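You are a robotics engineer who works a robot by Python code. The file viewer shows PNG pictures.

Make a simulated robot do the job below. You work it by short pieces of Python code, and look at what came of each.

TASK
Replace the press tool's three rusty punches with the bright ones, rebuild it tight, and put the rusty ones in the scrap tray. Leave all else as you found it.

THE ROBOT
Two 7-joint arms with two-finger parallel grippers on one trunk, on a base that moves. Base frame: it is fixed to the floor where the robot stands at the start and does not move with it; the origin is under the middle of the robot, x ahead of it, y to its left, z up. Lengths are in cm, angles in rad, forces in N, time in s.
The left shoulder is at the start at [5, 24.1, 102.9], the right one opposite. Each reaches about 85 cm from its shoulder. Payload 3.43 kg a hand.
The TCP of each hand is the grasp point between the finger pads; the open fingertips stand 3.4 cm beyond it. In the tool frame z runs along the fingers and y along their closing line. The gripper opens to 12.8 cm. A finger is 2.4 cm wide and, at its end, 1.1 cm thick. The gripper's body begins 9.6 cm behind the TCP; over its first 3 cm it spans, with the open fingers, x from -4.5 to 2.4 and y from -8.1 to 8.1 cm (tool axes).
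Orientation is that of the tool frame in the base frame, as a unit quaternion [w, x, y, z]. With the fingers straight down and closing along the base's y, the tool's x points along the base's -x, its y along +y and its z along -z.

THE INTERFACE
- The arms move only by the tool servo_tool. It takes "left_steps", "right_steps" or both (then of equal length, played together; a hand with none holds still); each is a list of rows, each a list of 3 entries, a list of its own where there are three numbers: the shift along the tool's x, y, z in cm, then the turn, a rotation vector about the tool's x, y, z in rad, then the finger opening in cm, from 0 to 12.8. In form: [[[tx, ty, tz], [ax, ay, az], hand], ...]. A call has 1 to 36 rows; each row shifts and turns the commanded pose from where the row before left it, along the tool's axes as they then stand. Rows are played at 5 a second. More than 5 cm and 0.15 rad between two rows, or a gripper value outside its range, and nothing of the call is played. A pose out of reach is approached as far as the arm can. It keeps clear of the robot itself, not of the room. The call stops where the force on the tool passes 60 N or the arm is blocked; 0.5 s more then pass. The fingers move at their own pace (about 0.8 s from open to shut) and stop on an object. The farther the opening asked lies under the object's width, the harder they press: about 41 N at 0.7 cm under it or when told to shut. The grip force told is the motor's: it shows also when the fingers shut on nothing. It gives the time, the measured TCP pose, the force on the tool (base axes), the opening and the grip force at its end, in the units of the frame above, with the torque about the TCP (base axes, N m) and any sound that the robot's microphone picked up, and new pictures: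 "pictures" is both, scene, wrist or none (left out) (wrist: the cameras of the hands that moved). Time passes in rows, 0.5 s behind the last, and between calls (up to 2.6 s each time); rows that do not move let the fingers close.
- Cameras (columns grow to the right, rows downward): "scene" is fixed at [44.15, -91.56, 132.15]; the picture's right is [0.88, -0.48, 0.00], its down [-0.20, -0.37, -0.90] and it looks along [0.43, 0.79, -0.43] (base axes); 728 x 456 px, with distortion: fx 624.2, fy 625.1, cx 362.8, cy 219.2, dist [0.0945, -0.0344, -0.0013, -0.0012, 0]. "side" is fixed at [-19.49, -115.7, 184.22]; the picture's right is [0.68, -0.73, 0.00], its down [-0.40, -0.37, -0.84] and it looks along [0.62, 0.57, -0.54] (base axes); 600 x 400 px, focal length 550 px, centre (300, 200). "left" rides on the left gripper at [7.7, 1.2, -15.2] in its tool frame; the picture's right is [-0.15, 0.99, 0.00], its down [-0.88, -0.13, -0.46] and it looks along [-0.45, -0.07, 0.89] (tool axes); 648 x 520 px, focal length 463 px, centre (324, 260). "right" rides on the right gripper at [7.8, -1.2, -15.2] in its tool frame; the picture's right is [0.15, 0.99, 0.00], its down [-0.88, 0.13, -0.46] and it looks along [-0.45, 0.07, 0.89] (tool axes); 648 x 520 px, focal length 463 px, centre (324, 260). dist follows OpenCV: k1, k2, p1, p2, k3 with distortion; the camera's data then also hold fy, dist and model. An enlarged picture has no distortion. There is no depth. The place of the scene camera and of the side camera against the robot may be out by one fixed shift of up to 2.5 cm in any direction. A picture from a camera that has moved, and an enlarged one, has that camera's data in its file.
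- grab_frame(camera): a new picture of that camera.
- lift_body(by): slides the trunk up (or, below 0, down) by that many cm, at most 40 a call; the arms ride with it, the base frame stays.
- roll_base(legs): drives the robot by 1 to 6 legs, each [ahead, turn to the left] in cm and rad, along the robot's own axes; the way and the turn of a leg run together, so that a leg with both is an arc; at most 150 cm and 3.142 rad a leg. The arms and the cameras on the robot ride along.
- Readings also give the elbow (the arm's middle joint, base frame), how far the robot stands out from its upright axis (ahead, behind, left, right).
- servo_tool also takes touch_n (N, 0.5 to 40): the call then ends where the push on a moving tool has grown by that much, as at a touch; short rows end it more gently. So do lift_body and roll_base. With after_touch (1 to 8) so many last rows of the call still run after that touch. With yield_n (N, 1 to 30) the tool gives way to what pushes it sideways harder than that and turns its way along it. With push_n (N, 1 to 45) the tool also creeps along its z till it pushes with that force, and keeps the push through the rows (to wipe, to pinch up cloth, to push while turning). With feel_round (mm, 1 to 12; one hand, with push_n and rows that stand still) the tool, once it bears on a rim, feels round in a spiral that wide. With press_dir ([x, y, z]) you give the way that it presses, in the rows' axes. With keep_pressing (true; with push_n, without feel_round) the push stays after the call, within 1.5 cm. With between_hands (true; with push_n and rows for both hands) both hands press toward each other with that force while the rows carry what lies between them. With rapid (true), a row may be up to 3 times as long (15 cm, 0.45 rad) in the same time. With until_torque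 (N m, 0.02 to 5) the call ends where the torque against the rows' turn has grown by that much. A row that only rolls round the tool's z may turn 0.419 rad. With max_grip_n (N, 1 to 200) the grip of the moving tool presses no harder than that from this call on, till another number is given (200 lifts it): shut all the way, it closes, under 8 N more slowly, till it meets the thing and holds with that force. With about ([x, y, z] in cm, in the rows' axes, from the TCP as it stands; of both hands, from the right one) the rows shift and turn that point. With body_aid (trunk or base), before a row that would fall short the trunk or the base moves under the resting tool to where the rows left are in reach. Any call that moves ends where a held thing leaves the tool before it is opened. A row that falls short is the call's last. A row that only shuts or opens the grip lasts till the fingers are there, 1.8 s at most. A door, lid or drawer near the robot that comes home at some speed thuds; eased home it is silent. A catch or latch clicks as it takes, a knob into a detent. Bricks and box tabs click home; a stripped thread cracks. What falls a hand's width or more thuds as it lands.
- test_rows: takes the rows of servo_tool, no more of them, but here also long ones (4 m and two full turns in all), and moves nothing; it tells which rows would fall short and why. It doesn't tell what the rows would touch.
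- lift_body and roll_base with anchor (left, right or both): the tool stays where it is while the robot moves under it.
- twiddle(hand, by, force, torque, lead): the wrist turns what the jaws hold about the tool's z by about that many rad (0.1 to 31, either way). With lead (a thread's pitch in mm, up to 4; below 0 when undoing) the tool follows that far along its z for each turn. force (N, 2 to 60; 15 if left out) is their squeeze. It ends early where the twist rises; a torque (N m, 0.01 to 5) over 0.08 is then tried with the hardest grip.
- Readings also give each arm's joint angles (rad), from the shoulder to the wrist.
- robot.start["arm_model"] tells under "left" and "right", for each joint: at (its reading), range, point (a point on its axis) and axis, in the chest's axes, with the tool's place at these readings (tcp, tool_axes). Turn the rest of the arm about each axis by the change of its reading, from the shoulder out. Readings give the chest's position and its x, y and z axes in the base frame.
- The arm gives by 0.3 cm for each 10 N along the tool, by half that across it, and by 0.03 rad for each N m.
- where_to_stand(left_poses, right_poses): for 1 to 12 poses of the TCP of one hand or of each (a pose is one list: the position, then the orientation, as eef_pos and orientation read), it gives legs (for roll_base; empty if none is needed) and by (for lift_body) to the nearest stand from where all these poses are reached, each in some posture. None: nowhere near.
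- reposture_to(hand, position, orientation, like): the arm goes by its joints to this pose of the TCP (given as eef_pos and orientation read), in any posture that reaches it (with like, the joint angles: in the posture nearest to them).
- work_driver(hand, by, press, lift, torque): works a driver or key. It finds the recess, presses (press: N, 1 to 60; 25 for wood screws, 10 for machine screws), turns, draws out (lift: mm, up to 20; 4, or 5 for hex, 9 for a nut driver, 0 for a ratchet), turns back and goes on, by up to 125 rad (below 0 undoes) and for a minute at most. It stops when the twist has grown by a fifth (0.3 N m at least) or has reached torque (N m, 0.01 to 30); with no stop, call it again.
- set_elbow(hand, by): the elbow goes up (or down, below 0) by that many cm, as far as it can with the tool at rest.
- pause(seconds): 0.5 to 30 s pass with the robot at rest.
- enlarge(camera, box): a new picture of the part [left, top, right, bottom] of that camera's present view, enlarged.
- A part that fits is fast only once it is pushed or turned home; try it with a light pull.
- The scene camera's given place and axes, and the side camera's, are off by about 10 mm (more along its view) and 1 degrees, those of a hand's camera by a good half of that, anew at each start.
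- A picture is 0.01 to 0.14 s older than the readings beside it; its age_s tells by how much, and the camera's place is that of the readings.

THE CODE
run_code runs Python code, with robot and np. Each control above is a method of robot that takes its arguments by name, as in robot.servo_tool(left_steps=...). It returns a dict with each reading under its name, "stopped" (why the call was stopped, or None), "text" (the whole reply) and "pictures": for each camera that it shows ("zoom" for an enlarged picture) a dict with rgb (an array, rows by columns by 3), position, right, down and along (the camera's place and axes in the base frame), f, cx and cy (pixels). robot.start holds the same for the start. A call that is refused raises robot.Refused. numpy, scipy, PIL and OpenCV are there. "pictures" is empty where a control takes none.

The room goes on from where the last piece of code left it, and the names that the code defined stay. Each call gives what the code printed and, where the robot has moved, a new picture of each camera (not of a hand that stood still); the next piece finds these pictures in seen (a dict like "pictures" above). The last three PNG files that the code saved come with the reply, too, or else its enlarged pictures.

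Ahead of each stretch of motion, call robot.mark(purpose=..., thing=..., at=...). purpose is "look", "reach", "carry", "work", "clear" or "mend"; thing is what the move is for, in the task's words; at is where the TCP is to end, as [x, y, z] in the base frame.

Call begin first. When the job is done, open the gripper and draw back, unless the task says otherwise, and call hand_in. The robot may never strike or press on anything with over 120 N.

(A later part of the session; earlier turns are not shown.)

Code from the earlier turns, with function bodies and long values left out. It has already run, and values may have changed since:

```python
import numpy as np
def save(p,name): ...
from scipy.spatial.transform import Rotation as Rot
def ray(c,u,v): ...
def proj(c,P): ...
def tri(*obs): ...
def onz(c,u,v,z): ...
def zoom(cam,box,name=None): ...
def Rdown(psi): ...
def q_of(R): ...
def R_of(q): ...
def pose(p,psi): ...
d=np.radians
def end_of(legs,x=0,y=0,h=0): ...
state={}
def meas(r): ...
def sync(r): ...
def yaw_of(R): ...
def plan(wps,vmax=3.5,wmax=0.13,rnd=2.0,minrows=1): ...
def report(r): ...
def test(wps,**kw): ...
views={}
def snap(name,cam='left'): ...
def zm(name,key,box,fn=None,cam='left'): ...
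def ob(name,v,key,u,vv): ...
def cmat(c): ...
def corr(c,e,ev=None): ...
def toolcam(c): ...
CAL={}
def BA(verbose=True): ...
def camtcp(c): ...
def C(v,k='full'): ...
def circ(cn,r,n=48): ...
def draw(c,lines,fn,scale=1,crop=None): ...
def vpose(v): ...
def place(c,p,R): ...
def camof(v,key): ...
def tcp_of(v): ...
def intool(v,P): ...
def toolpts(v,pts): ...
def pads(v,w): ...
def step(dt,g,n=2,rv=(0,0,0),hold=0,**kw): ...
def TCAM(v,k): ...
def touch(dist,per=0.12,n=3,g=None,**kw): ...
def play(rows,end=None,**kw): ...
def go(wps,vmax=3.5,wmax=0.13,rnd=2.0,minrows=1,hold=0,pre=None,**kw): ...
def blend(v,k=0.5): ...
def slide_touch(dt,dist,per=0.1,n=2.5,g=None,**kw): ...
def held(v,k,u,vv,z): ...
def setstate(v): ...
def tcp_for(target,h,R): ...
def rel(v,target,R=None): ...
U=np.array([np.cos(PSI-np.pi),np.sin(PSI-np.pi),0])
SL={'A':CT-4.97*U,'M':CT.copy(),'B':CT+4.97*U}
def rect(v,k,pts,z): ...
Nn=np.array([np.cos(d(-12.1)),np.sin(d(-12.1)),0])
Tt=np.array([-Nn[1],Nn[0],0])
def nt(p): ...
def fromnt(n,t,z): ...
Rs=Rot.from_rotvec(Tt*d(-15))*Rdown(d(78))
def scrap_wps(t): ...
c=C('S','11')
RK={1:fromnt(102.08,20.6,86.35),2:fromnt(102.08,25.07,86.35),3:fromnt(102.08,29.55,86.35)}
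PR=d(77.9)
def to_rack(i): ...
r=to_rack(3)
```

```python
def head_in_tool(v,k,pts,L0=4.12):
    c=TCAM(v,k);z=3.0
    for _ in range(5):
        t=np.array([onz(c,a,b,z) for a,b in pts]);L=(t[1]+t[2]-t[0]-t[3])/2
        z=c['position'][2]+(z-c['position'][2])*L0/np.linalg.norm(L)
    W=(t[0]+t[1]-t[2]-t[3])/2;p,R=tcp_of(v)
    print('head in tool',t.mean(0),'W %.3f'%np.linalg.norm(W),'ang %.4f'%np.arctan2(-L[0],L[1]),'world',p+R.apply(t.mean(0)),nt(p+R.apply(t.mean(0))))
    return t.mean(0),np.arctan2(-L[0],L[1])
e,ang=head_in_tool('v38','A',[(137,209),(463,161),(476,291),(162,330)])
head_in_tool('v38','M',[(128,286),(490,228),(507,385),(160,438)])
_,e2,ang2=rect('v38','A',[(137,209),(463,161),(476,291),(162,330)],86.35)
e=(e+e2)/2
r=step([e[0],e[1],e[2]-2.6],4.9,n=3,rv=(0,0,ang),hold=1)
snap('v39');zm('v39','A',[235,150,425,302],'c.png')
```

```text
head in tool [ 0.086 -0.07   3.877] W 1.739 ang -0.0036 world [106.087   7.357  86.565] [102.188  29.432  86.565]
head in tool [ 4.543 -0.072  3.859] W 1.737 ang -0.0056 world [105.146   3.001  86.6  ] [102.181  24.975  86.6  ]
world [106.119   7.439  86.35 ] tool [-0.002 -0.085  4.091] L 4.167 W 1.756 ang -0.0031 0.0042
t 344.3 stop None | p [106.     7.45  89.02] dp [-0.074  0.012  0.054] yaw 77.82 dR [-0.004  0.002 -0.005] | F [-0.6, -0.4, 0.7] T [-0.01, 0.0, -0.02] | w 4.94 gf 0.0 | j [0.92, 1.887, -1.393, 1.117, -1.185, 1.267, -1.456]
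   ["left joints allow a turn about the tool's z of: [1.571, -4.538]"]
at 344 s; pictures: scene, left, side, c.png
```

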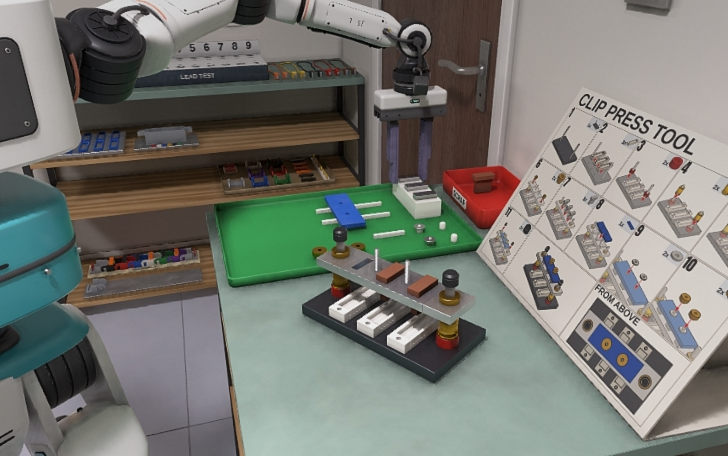

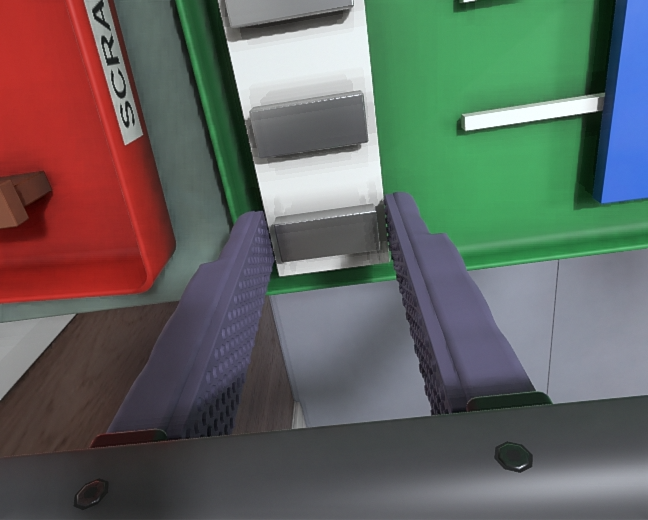

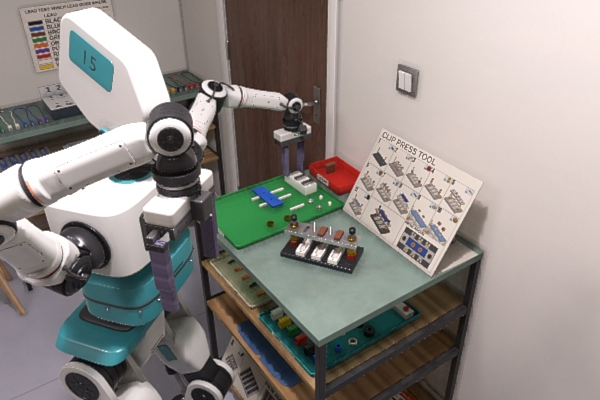

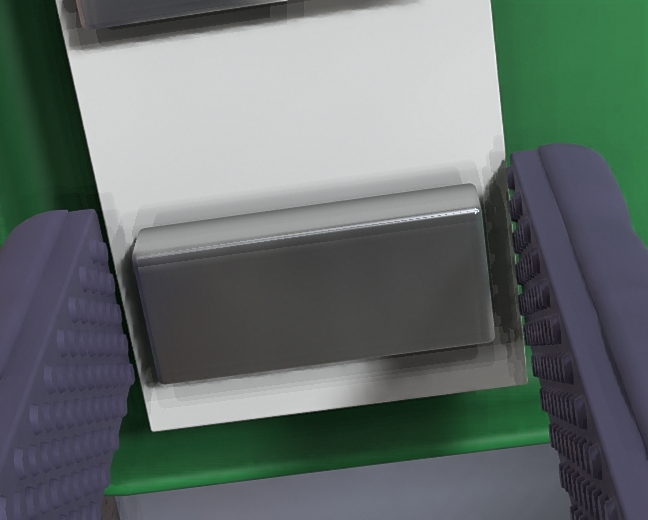

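```python
r=step([0,0,0],0,n=1,hold=1,max_grip_n=25)
t=SL['A']
robot.mark(purpose='carry',thing='bright punch',at=[t[0],t[1],93.5])
p=state['p'];r=go([([p[0],p[1],p[2]+3.6],None,0)],vmax=0.5,touch_n=15)
snap('v40');zm('v40','A',[235,150,425,302],'a.png');zm('v40','scene',[370,150,460,215],'b.png',cam='scene')
```

```text
t 345.5 stop None | p [105.99   7.45  89.02] dp [-0.084  0.012  0.054] yaw 78.30 dR [-0.005  0.003  0.003] | F [-0.5, 0.5, 0.0] T [0.0, 0.0, -0.01] | w 4.14 gf 23.6 | j [0.918, 1.887, -1.391, 1.117, -1.185, 1.267, -1.447]
   ["left joints allow a turn about the tool's z of: [1.571, -4.538]"]
t 347.7 stop None | p [106.21   7.47  92.6 ] dp [0.136 0.032 0.034] yaw 78.30 dR [-0.005  0.003  0.003] | F [0.4, -0.2, -1.9] T [0.01, 0.03, -0.04] | w 4.16 gf 24.0 | j [0.923, 1.916, -1.283, 1.117, -1.232, 1.375, -1.436]
   ["left joints allow a turn about the tool's z of: [1.571, -4.538]"]
at 348 s; pictures: scene, left, side, a.png, b.png
```

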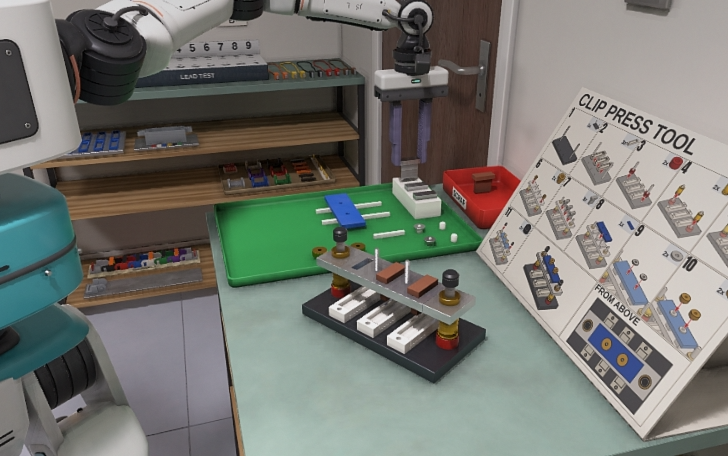

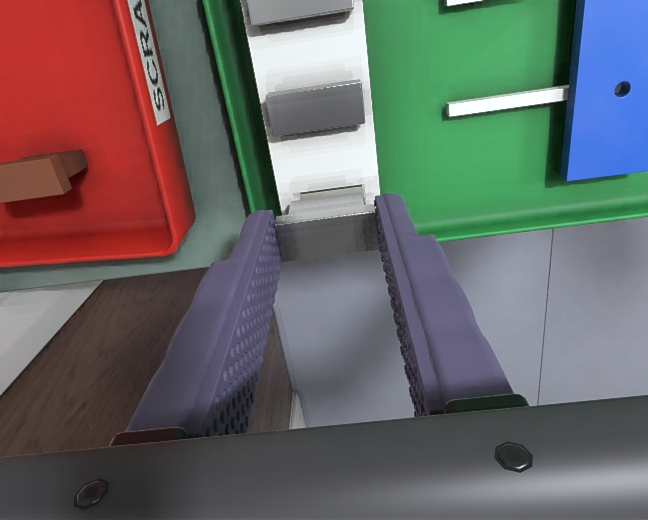

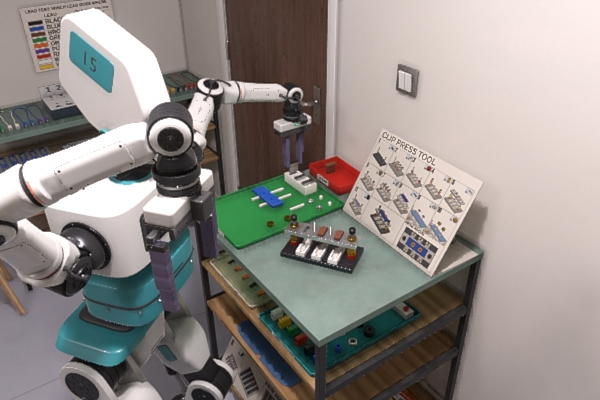

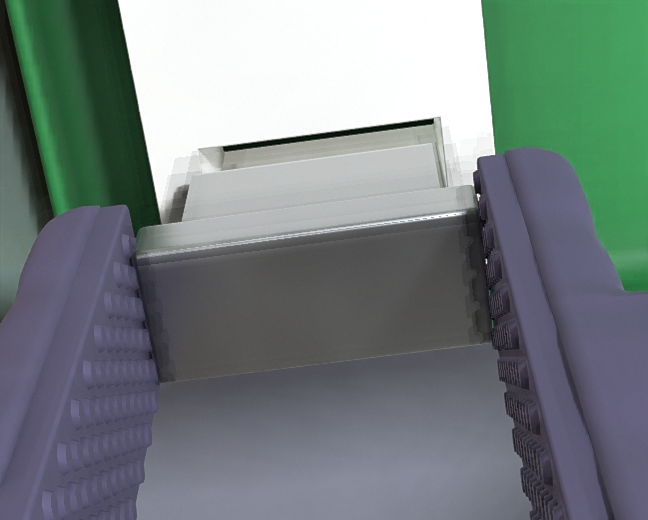

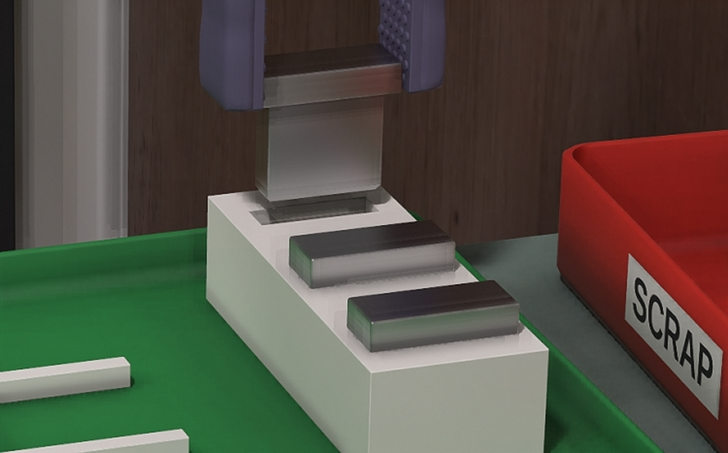

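```python
hd,ang=head_in_tool('v40','A',[(135,256),(480,209),(492,343),(160,383)])
hd0,ang0=head_in_tool('v35','A',[(137,257),(479,211),(491,346),(162,386)])
SL['A']=np.array([78.56,-24.47,90.9]);SL['M']=np.array([80.31,-29.11,90.9]);SL['B']=np.array([82.06,-33.76,90.9])
PS=d(110.75)
def to_slot(k,hx,z=97.3):
    p=state['p'];t=SL[k]-Rdown(PS).apply([hx,0,0])
    return go([([p[0],p[1],96.5],None,0),([t[0]+3,t[1]+3,102.8],Rdown(PS-0.03),0),([t[0],t[1],102.3],Rdown(PS),0),([t[0],t[1],z],None,0)],rnd=2.0,hold=2)
r=to_slot('A',-0.03)
snap('v41');zm('v41','A',[260,140,400,252],'a.png');zm('v41','scene',[315,205,436,290],'b.png',cam='scene');zm('v41','M',[215,20,405,172],'c.png')
```

```text
head in tool [-0.053  0.011  2.605] W 1.736 ang 0.0014 world [106.111   7.482  90.069] [102.185  29.559  90.069]
head in tool [-0.148  0.003  2.749] W 1.773 ang 0.0016 world [ 78.643 -24.413  95.37 ] [82.013 -7.386 95.37 ]
t 351.6 stop None | p [ 78.55 -24.41  97.15] dp [-0.021  0.088 -0.15 ] yaw 110.62 dR [-0.002 -0.003 -0.002] | F [0.5, -0.2, -1.6] T [0.0, -0.02, -0.03] | w 4.16 gf 23.9 | j [0.888, 1.395, -0.658, 2.112, -1.546, 1.831, 0.597]
   ["left joints allow a turn about the tool's z of: [3.491, -2.269]"]
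at 352 s; pictures: scene, left, side, a.png, b.png, c.png
```

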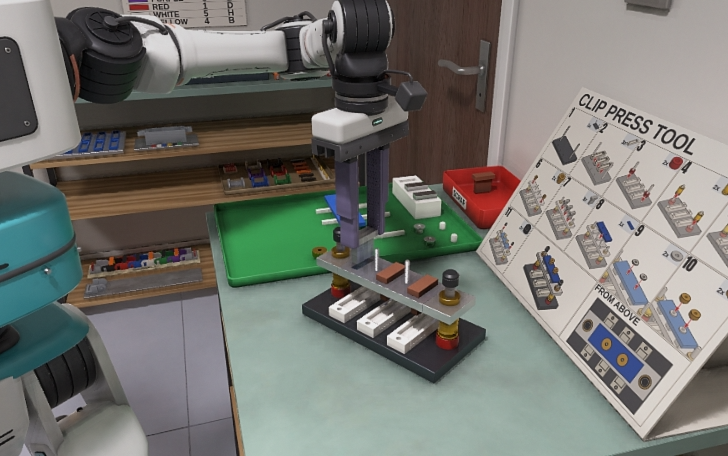

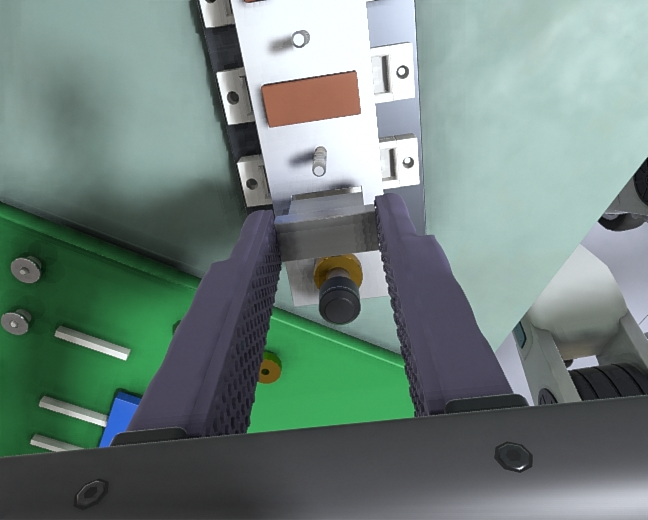

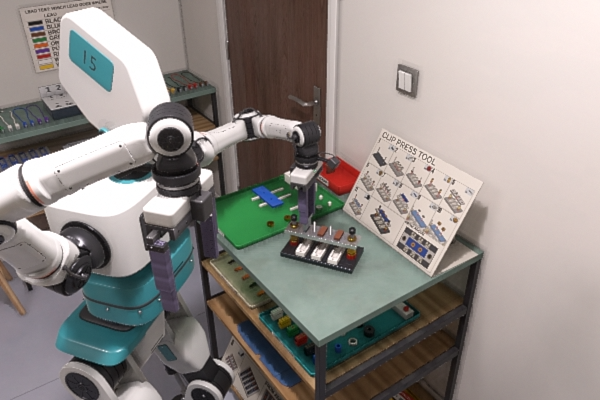

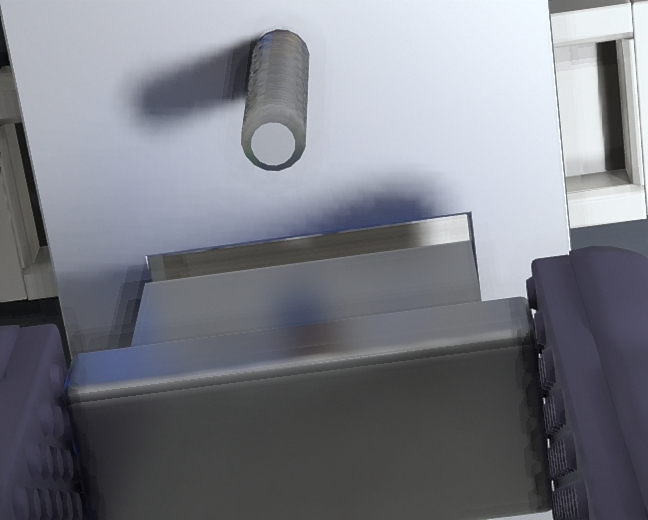

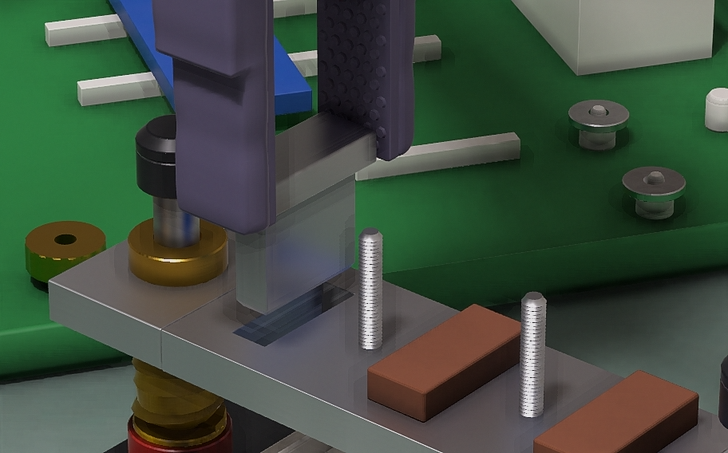

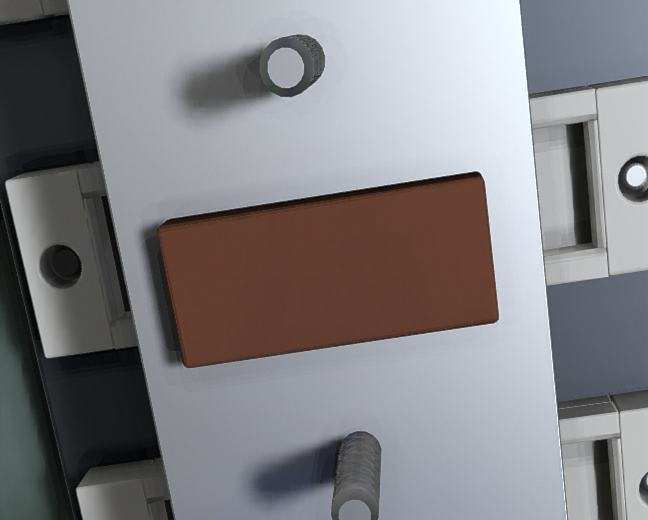

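```python
ob('studA','v41','A',273,144);ob('studB','v41','M',286,67);BA(False);P=CAL['P']
def edge_err(v,k,shank,slot,zs=6.28):
    s=np.array([onz(TCAM(v,k),a,b,zs) for a,b in shank]);q=np.array([intool(v,onz(C(v,k),a,b,89.95)) for a,b in slot])
    p,R=tcp_of(v)
    print('shank',s.ravel(),'len',np.linalg.norm(s[1]-s[0]));print('slot ',q.ravel(),'len',np.linalg.norm(q[1]-q[0]),'world',p+R.apply(q.mean(0)))
    L=s[1]-s[0];M=q[1]-q[0]
    e=q.mean(0)-s.mean(0);a=np.arctan2(-M[0],M[1])-np.arctan2(-L[0],L[1]);print('edge offset',e,'ang',a,'tilt',(R*Rdown(PS).inv()).as_rotvec())
    return e,a
e,a=edge_err('v41','A',[(145,283),(470,240)],[(146,256),(472,211)])
edge_err('v35','A',[(195,179),(434,149)],[(206,135),(437,104)],6.4)
cS=corr(views['v41']['z']['scene'],CAL['es'])
print(intool('v41',tri((C('v41','A'),470,240),(cS,266,312))[0]))
```

```text
shank [ 0.455 -1.696  6.28   0.44   1.686  6.28 ] len 3.3826786363888264
slot  [ 0.43  -1.764  7.227  0.433  1.762  7.222] len 3.525891279761677 world [ 78.762 -24.949  89.95 ]
edge offset [-0.016  0.004  0.944] ang -0.005344460065849803 tilt [-0.003 -0.003 -0.002]
shank [ 0.345 -1.684  6.4    0.306  1.713  6.4  ] len 3.396947377509209
slot  [ 0.398 -1.64   8.177  0.387  1.872  8.162] len 3.512914700056829 world [ 78.753 -24.945  89.95 ]
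edge offset [0.067 0.102 1.769] ang -0.008103181076861988 tilt [ 0.002 -0.004  0.003]
[0.447 1.69  6.235]
at 352 s; pictures: none, as the robot has not moved
```

```python
robot.mark(purpose='work',thing='bright punch',at=[78.56,-24.45,93.55])
def insert(dx,dy,a,gap,total,n=6):
    rows=[[[dx/2,dy/2,gap*0.35],[0,0,a/2],0]]*2
    rem=total-gap*0.7;k=6
    rows+=[[[0,0,0.12],[0,0,0],0]]*k;rem-=0.12*k
    m=int(np.ceil((rem-0.6)/0.3));rows+=[[[0,0,(rem-0.6)/m],[0,0,0],0]]*m+[[[0,0,0.12],[0,0,0],0]]*5
    p,R=state['p'],state['R']
    for u,w,_ in rows: p=p+R.apply(u);R=R*Rot.from_rotvec(w)
    return play(rows,(p,R,0),touch_n=n)
r=insert(-0.08,0.0,-0.004,0.94,4.1)
snap('v42');zm('v42','A',[235,150,425,302],'a.png');zm('v42','scene',[315,205,436,290],'b.png',cam='scene')
```

```text
t 356.6 stop stopped in row 21 (left hand): the force on the tool changed by as much as was asked; the commanded pose now lies on the row's line, as far along as the tool got | p [ 78.58 -24.45  93.5 ] dp [ 0.038 -0.027  0.3  ] yaw 110.62 dR [-0.002 -0.003 -0.006] | F [0.5, -1.0, 0.0] T [-0.04, 0.05, 0.0] | w 4.16 gf 24.1 | j [0.798, 1.421, -0.705, 2.128, -1.609, 1.709, 0.585]
   ["left joints allow a turn about the tool's z of: [3.491, -2.269]", "stopped in row 21 (left hand): the force on the tool changed by as much as was asked; the commanded pose now lies on the row's line, as far along as the tool got"]
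at 357 s; pictures: scene, left, side, a.png, b.png
```

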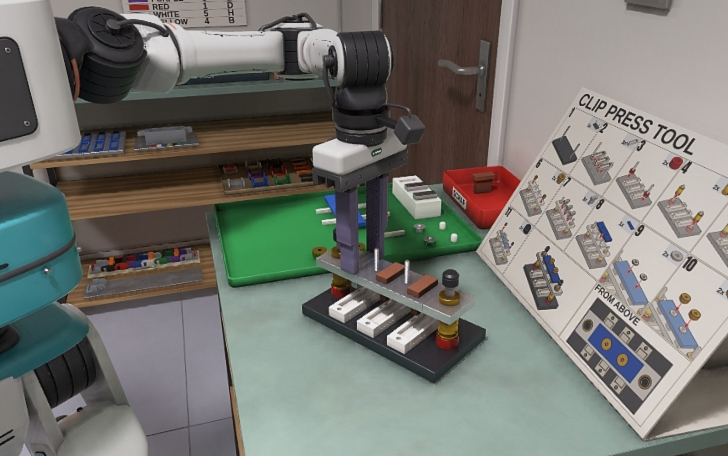

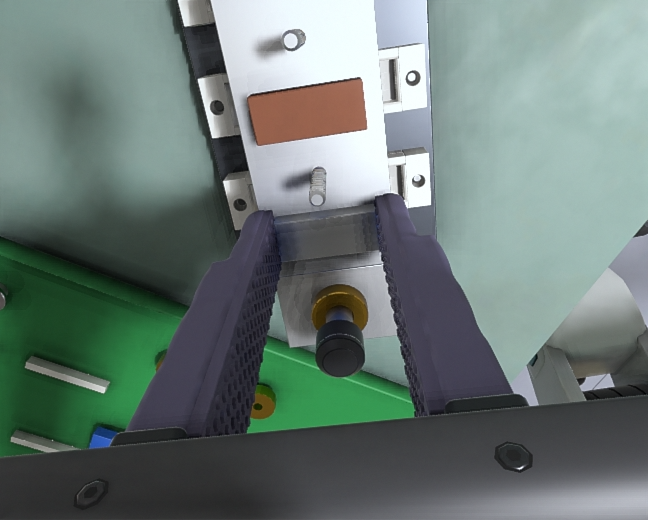

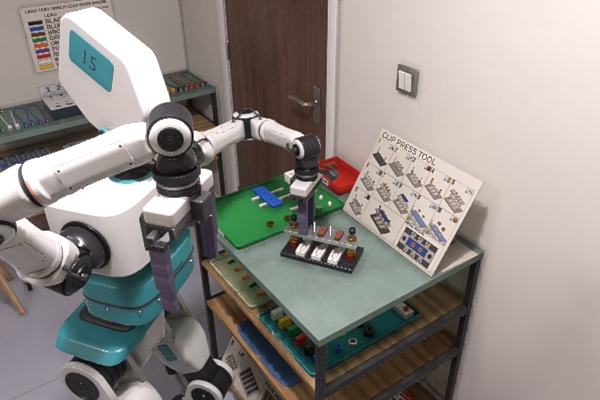

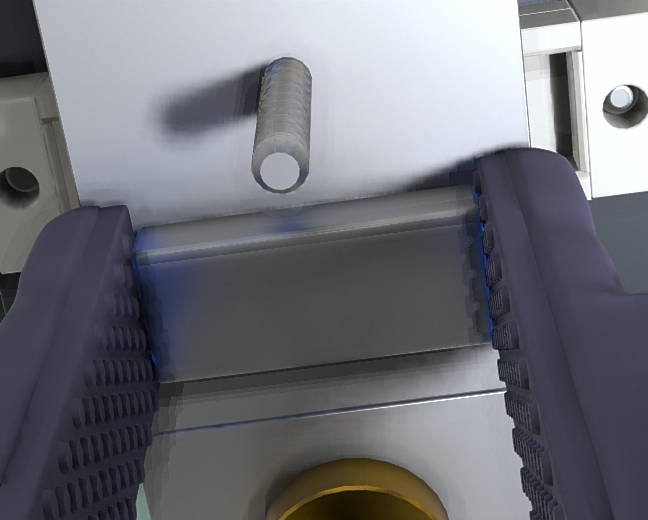

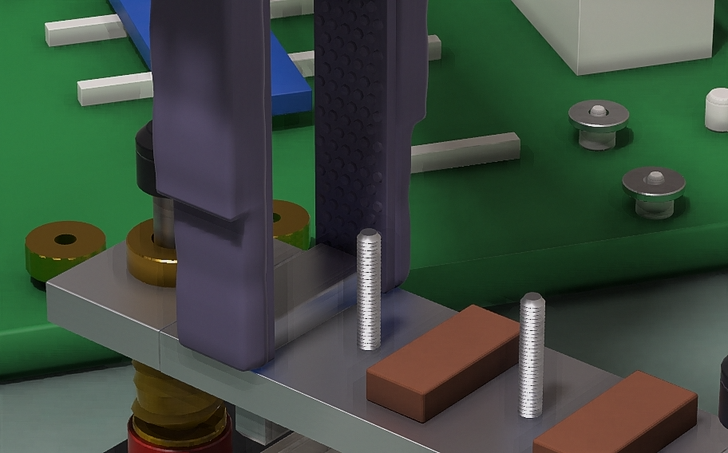

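```python
blend('v42',0.7)
t=SL['M']
robot.mark(purpose='reach',thing='rusty punch',at=[t[0],t[1],93.58])
p=state['p']
r=go([(p+[0,0,1.3]+U*0.8,None,5.3),([t[0],t[1],94.9]-U*0.8,Rdown(PS),5.3),([t[0],t[1],93.6],None,5.3)],pre=5.3,vmax=1.6,rnd=1.0,hold=1)
snap('v43');zm('v43','A',[235,150,425,302],'a.png');zm('v43','scene',[315,205,436,290],'b.png',cam='scene');zm('v43','prev',[250,260,440,412],'c.png')
```

```text
t 358.8 stop None | p [ 80.38 -29.09  93.56] dp [ 0.07  0.02 -0.04] yaw 110.78 dR [0.001 0.004 0.   ] | F [-0.4, -0.1, 0.2] T [0.03, 0.02, -0.01] | w 5.36 gf 0.0 | j [0.892, 1.216, -0.723, 1.939, -1.703, 1.836, 0.541]
   ["left joints allow a turn about the tool's z of: [3.491, -2.443]"]
at 359 s; pictures: scene, left, side, a.png, b.png, c.png
```

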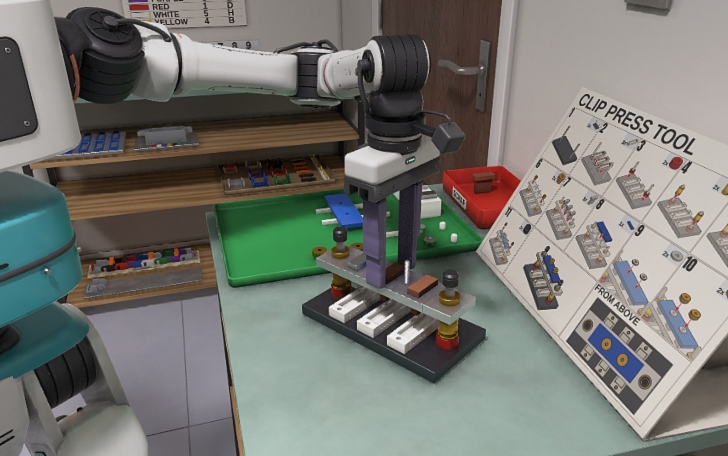

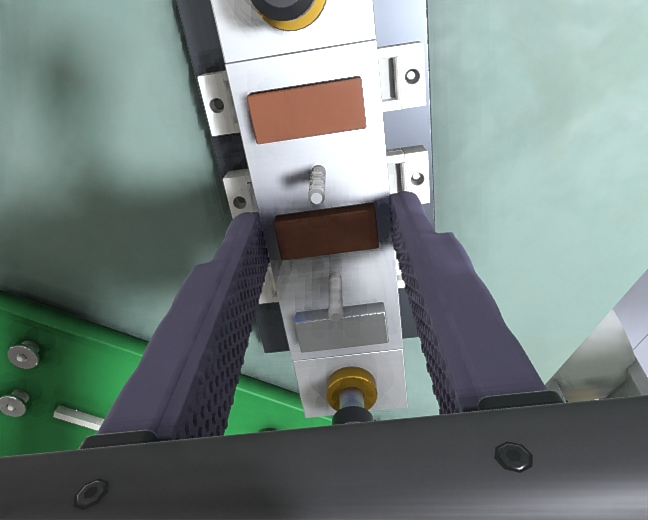

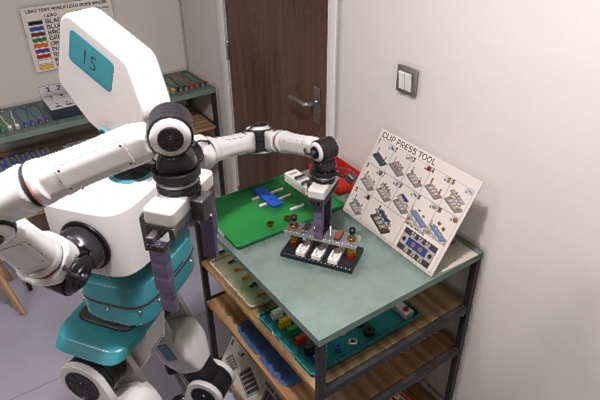

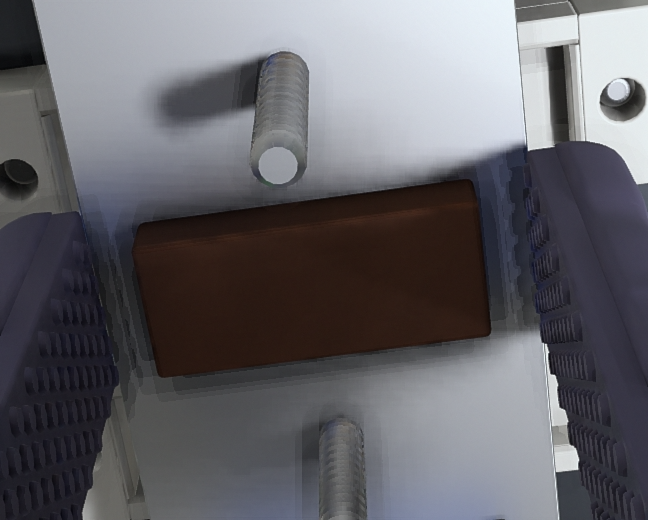

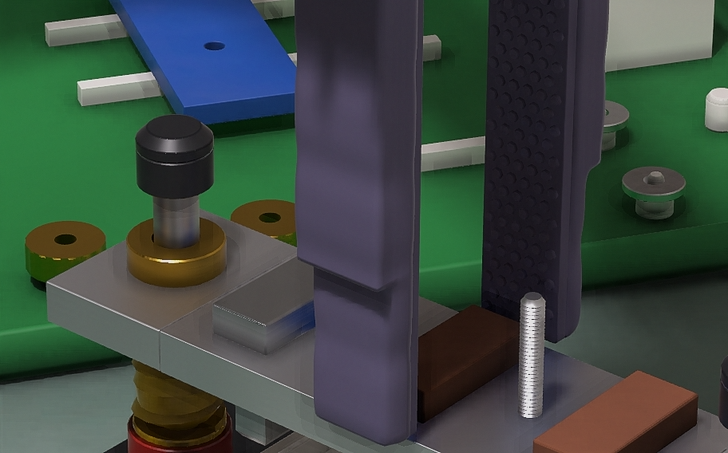

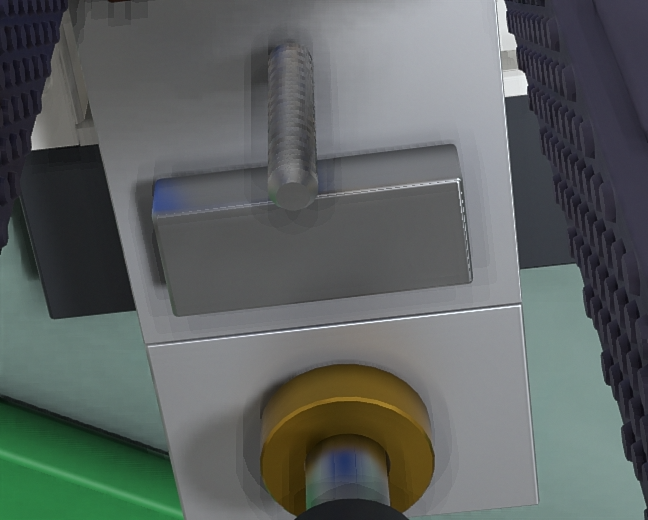

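```python
def scrap_wps(t,top=101.5):
    p=state['p'];tg=fromnt(114.4,t,90.3)
    return [([p[0],p[1],top],None,0),(fromnt(111.5,t-2.5,98.5),Rot.from_rotvec(Tt*d(-13))*Rdown(d(80)),0),(tg+[0,0,3.5],Rs,0),(tg,None,0)]
def pull_out(t):
    r=step([0,0,0],0,n=1,hold=1,max_grip_n=25)
    assert 4.0<r['left_gripper_width']<4.3
    robot.mark(purpose='carry',thing='rusty punch',at=fromnt(114.7,t,89.1).tolist())
    p=state['p'];r=go([([p[0],p[1],p[2]+3.8],None,0)],vmax=0.5,touch_n=15)
    assert not r['stopped']
pull_out(21.8)
snap('v44');zm('v44','A',[260,140,400,252],'a.png')
r=go(scrap_wps(21.8),rnd=2.5)
snap('v45');zm('v45','scene',[410,150,530,235],'b.png',cam='scene')
```

```text
t 359.9 stop None | p [ 80.38 -29.1   93.56] dp [ 0.07  0.01 -0.04] yaw 110.78 dR [0.001 0.004 0.   ] | F [-0.3, -0.7, 0.0] T [0.01, -0.01, 0.01] | w 4.15 gf 22.8 | j [0.892, 1.216, -0.723, 1.939, -1.703, 1.836, 0.541]
   ["left joints allow a turn about the tool's z of: [3.491, -2.443]"]
t 362.4 stop None | p [ 80.26 -29.03  97.39] dp [-0.05  0.08 -0.01] yaw 110.78 dR [0.001 0.004 0.   ] | F [-0.1, -0.1, -0.8] T [0.03, -0.01, 0.0] | w 4.15 gf 22.6 | j [1.103, 1.239, -0.843, 1.93, -1.607, 1.887, 0.564]
   ["left joints allow a turn about the tool's z of: [3.491, -2.443]"]
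t 366.4 stop None | p [116.37  -2.7   90.39] dp [-0.058 -0.035  0.09 ] yaw 78.33 dR [0.006 0.    0.006] | F [-0.5, 0.1, -0.7] T [0.04, 0.01, 0.04] | w 4.15 gf 22.3 | j [0.866, 1.588, -1.007, 0.859, -1.529, 1.216, -1.354]
   ["left joints allow a turn about the tool's z of: [1.571, -4.363]"]
at 366 s; pictures: scene, left, side, a.png, b.png
```

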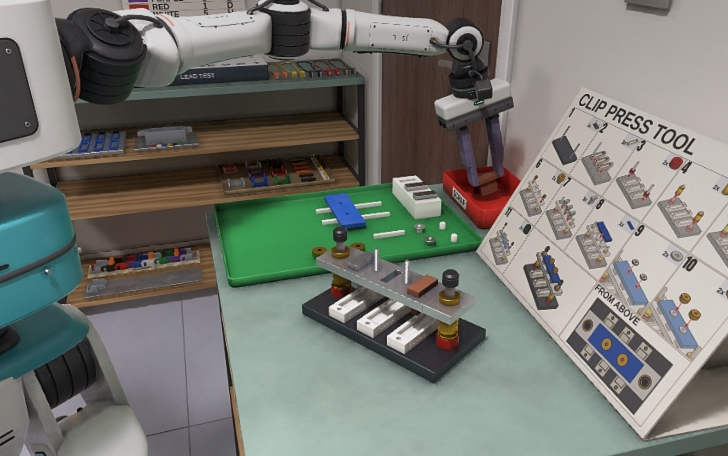

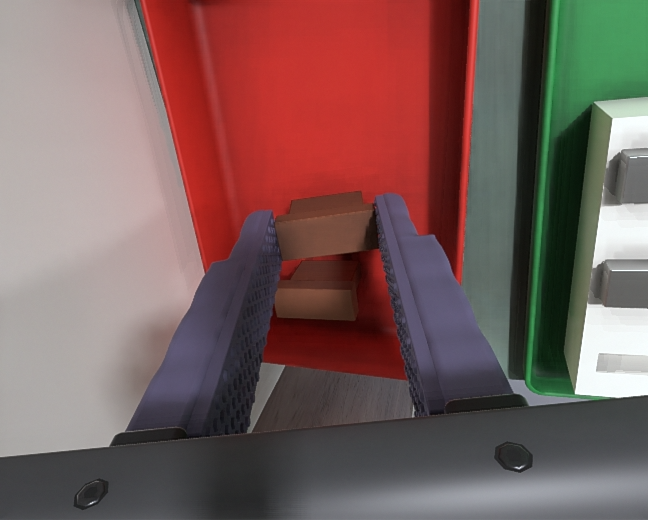

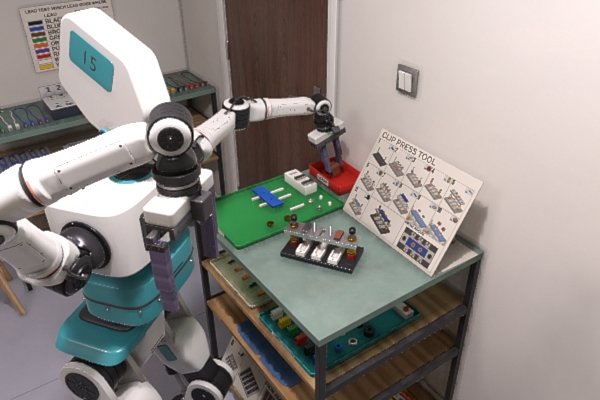

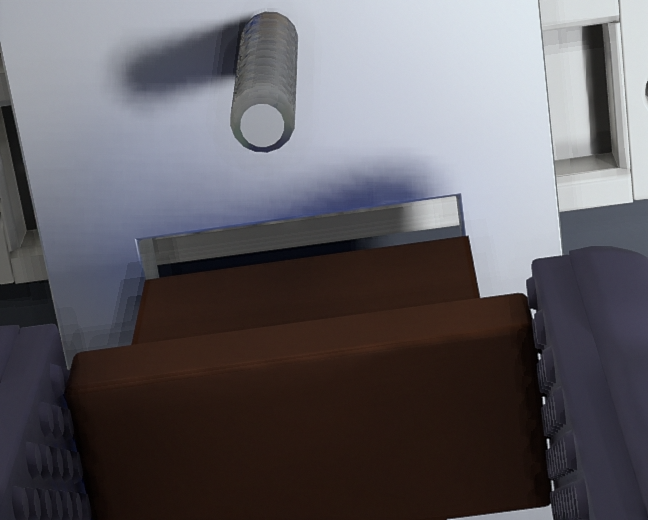

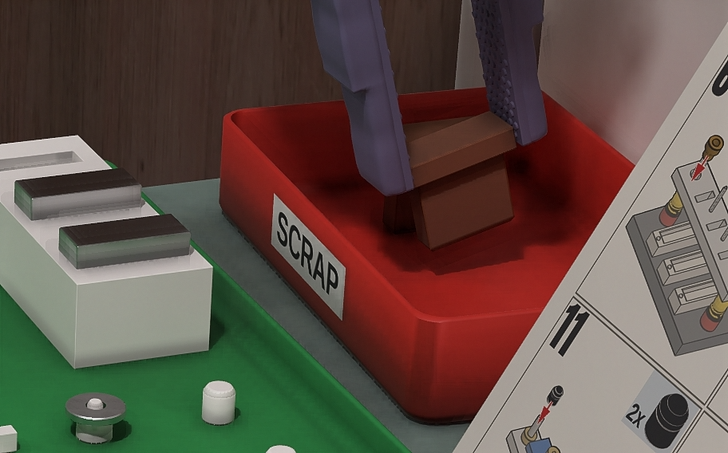

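```python
def set_scrap():
    r=touch(2.0,per=0.2,n=3);assert r['stopped']
    robot.mark(purpose='clear',thing='rusty punch',at=(state['p']+[0,0,3]).tolist())
    p=state['p'];r=go([(p-state['R'].apply([0,0,3.0]),None,6.0)],pre=6.0,vmax=1.5)
set_scrap()
RK={1:fromnt(102.1,20.57,86.42),2:fromnt(102.12,25.04,86.42),3:fromnt(102.12,29.52,86.42)}
r=to_rack(2)
snap('v46');zm('v46','A',[235,150,425,302],'a.png');zm('v46','scene',[410,150,530,235],'b.png',cam='scene')
```

```text
t 368.4 stop stopped in row 7 (left hand): the force on the tool changed by as much as was asked; the commanded pose now lies on the row's line, as far along as the tool got | p [116.58  -2.64  89.23] dp [-0.354  0.133  0.862] yaw 78.31 dR [0.003 0.001 0.006] | F [-0.3, -0.1, -1.2] T [0.0, 0.02, 0.01] | w 4.15 gf 22.5 | j [0.853, 1.564, -1.014, 0.824, -1.518, 1.196, -1.37]
   ["left joints allow a turn about the tool's z of: [1.571, -4.363]", "stopped in row 7 (left hand): the force on the tool changed by as much as was asked; the commanded pose now lies on the row's line, as far along as the tool got"]
t 370.1 stop None | p [115.85  -2.34  92.1 ] dp [-0.09   0.22  -0.064] yaw 78.33 dR [0.006 0.    0.006] | F [0.1, 0.2, -0.2] T [0.0, -0.03, -0.04] | w 6.04 gf 0.0 | j [0.869, 1.625, -0.984, 0.908, -1.536, 1.25, -1.333]
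   ["left joints allow a turn about the tool's z of: [1.571, -4.189]"]
t 372.2 stop None | p [104.94   3.23  90.39] dp [-0.16   0.153 -0.03 ] yaw 77.82 dR [ 0.004 -0.002 -0.001] | F [-0.4, 0.3, 1.2] T [0.02, 0.0, 0.02] | w 5.44 gf 0.1 | j [0.831, 1.894, -1.251, 1.239, -1.23, 1.281, -1.307]
   ["left joints allow a turn about the tool's z of: [1.571, -4.363]"]
at 372 s; pictures: scene, left, side, a.png, b.png
```

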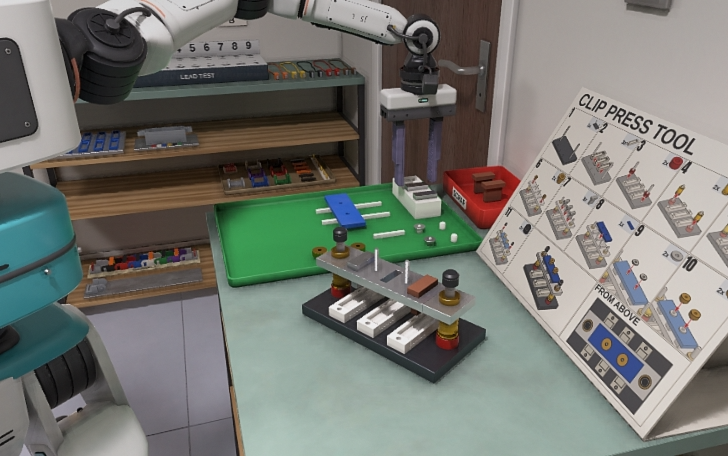

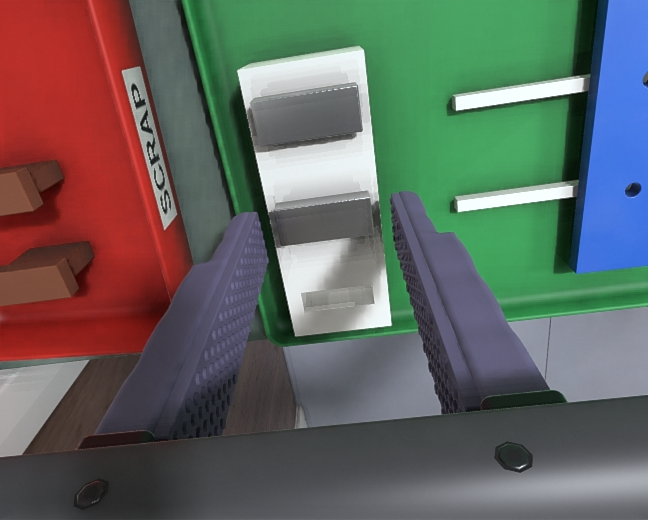

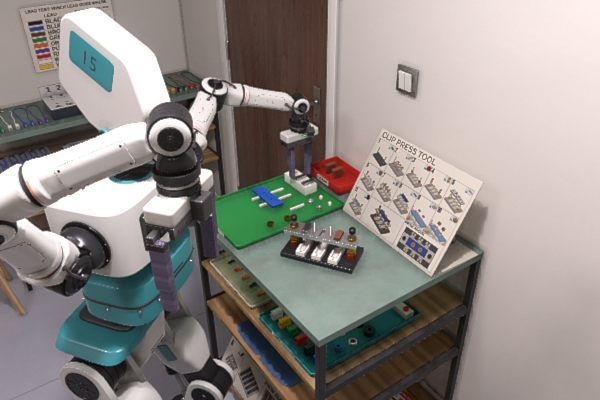

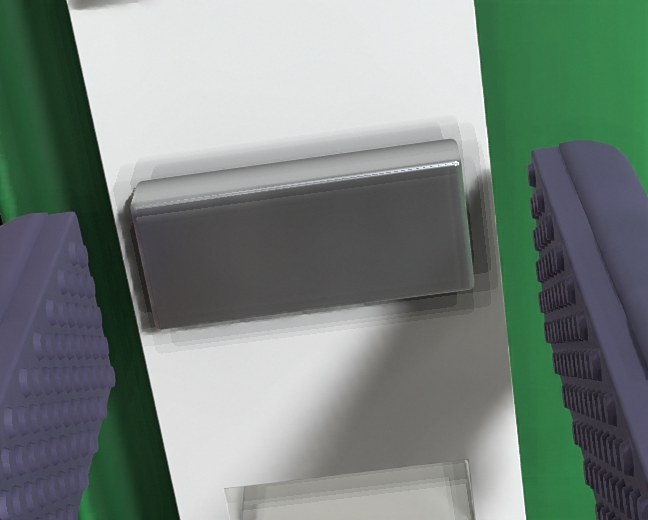

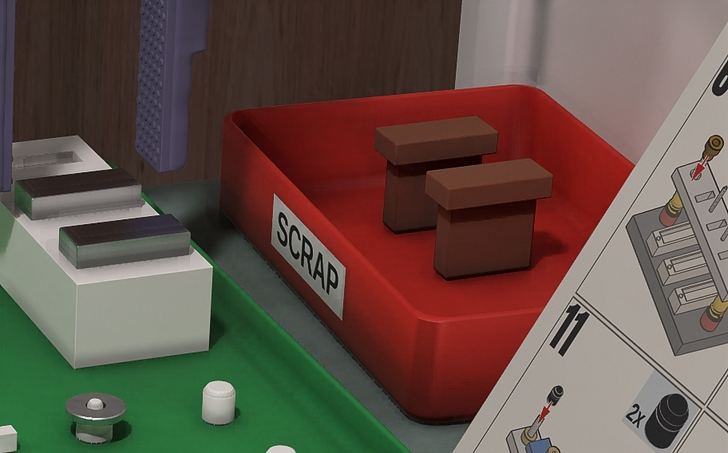

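```python
def take_bright(v,pts,k):
    e,ang=head_in_tool(v,'A',pts)
    e=e+[-0.03,0,0.08]
    r=step([e[0],e[1],e[2]-2.6],4.9,n=3,rv=(0,0,ang))
    r=step([0,0,0],0,n=1,hold=1,max_grip_n=25)
    assert 4.0<r['left_gripper_width']<4.3
    t=SL[k];robot.mark(purpose='carry',thing='bright punch',at=[t[0],t[1],93.5])
    p=state['p'];r=go([([p[0],p[1],p[2]+3.3],None,0)],vmax=0.5,touch_n=15)
    assert not r['stopped']
take_bright('v46',[(133,208),(461,160),(474,291),(157,329)],'M')
r=to_slot('M',0.0)
snap('v47');zm('v47','A',[260,140,400,252],'a.png');zm('v47','scene',[335,215,456,300],'b.png',cam='scene');zm('v47','H',[235,150,425,302],'c.png')
```

```text
head in tool [ 0.158 -0.099  3.738] W 1.731 ang -0.0007 world [105.012   3.047  86.619] [102.04   24.992  86.619]
t 373.2 stop None | p [105.21   3.02  89.14] dp [ 0.04   0.089 -0.062] yaw 77.82 dR [ 0.004 -0.002 -0.002] | F [-0.6, 0.6, 0.4] T [0.01, -0.02, 0.02] | w 4.94 gf 0.1 | j [0.826, 1.874, -1.274, 1.23, -1.225, 1.253, -1.309]
   ["left joints allow a turn about the tool's z of: [1.571, -4.363]"]
t 374.2 stop None | p [105.13   3.06  89.19] dp [-0.04   0.129 -0.012] yaw 78.39 dR [ 0.004 -0.002  0.008] | F [0.0, -0.4, 0.2] T [-0.03, -0.02, 0.02] | w 4.14 gf 23.8 | j [0.826, 1.876, -1.271, 1.23, -1.225, 1.255, -1.3]
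   ["left joints allow a turn about the tool's z of: [1.571, -4.363]"]
t 376.4 stop None | p [105.01   3.09  92.43] dp [-0.16   0.159 -0.072] yaw 78.39 dR [ 0.005 -0.003  0.008] | F [-0.5, -0.1, -0.5] T [0.03, 0.01, 0.01] | w 4.13 gf 24.4 | j [0.846, 1.911, -1.19, 1.243, -1.257, 1.353, -1.292]
   ["left joints allow a turn about the tool's z of: [1.745, -4.363]"]
t 380.1 stop None | p [ 80.43 -29.32  97.26] dp [ 0.12 -0.21 -0.04] yaw 110.94 dR [-0.003 -0.001  0.003] | F [0.0, -0.2, -1.5] T [0.0, 0.0, 0.0] | w 4.13 gf 24.1 | j [1.23, 1.267, -1.004, 1.93, -1.581, 1.831, 0.567]
   ["left joints allow a turn about the tool's z of: [3.491, -2.443]"]
at 380 s; pictures: scene, left, side, a.png, b.png, c.png
```

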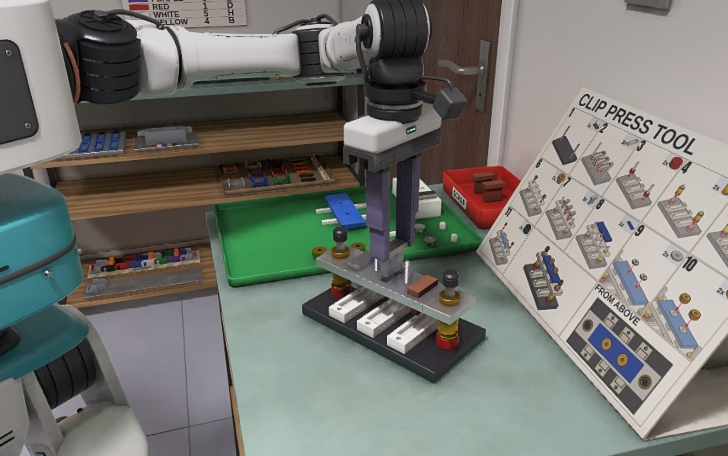

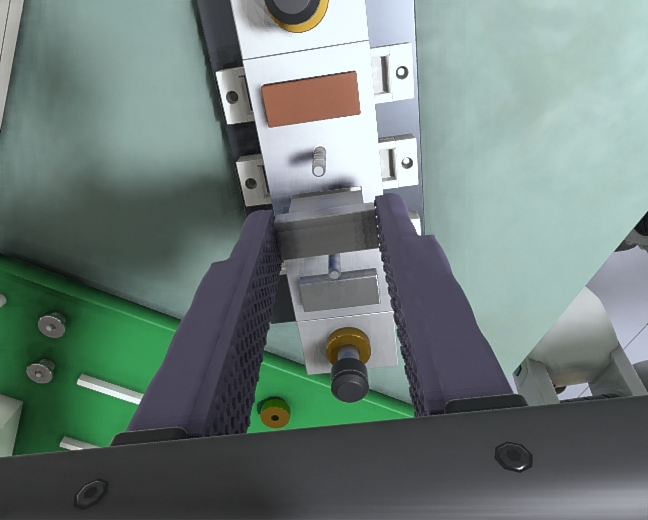

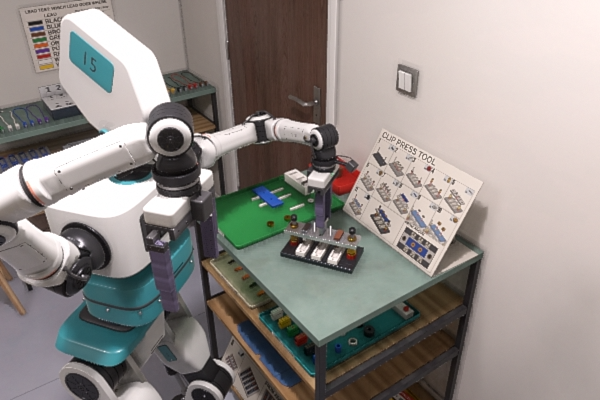

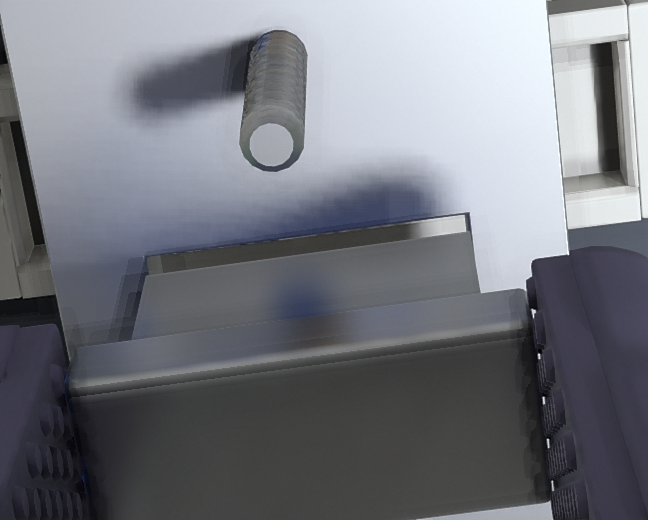

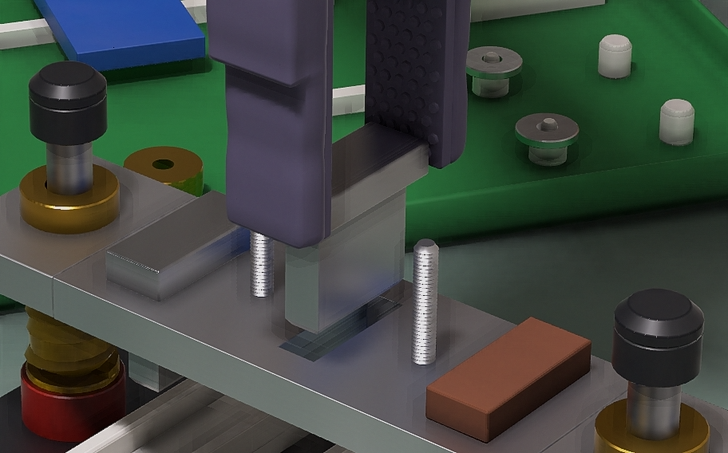

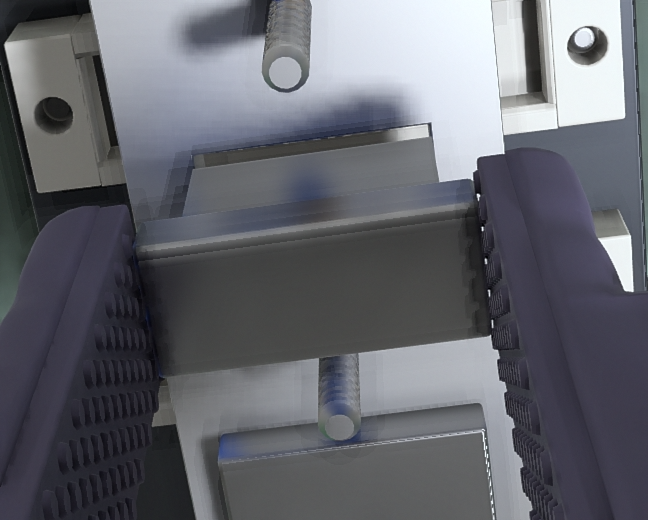

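```python
ob('studB','v47','A',271.5,145.5);ob('studA','v47','H',340,427);BA(False);P=CAL['P']
hd,_=head_in_tool('v47','H',[(135,251),(479,202),(491,336),(160,377)])
e,a=edge_err('v47','A',[(145,275),(469,232)],[(145,257),(469,212)],hd[2]+3.65)
print(intool('v47',tri((C('v47','A'),469,232),(corr(views['v47']['z']['scene'],CAL['es']),318,331))[0]))
robot.mark(purpose='work',thing='bright punch',at=[80.31,-29.11,93.55])
r=insert(e[0]-0.07,e[1],a*0.7,e[2],e[2]+3.15)
snap('v48');zm('v48','A',[235,150,425,302],'a.png');zm('v48','scene',[335,215,456,300],'b.png',cam='scene')
```

```text
head in tool [-0.001  0.011  2.674] W 1.730 ang -0.0033 world [ 80.322 -29.254  94.59 ] [ 84.67  -11.767  94.59 ]
shank [ 0.526 -1.687  6.324  0.511  1.686  6.324] len 3.3736256299963014
slot  [ 0.391 -1.789  7.315  0.396  1.731  7.314] len 3.5200660367273113 world [ 80.505 -29.615  89.95 ]
edge offset [-0.125 -0.028  0.991] ang -0.005668386325753137 tilt [-0.002 -0.001  0.004]
[0.472 1.689 6.434]
t 381.7 stop stopped in row 5 (left hand): the force on the tool changed by as much as was asked; the commanded pose now lies on the row's line, as far along as the tool got | p [ 80.28 -28.88  96.57] dp [0.013 0.038 3.411] yaw 110.94 dR [-0.001 -0.002 -0.001] | F [0.7, 0.5, 0.6] T [0.05, -0.03, 0.01] | w 4.13 gf 24.1 | j [1.213, 1.283, -1.007, 1.946, -1.587, 1.81, 0.567]
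   ["left joints allow a turn about the tool's z of: [3.491, -2.443]", "stopped in row 5 (left hand): the force on the tool changed by as much as was asked; the commanded pose now lies on the row's line, as far along as the tool got"]
at 382 s; pictures: scene, left, side, a.png, b.png
```

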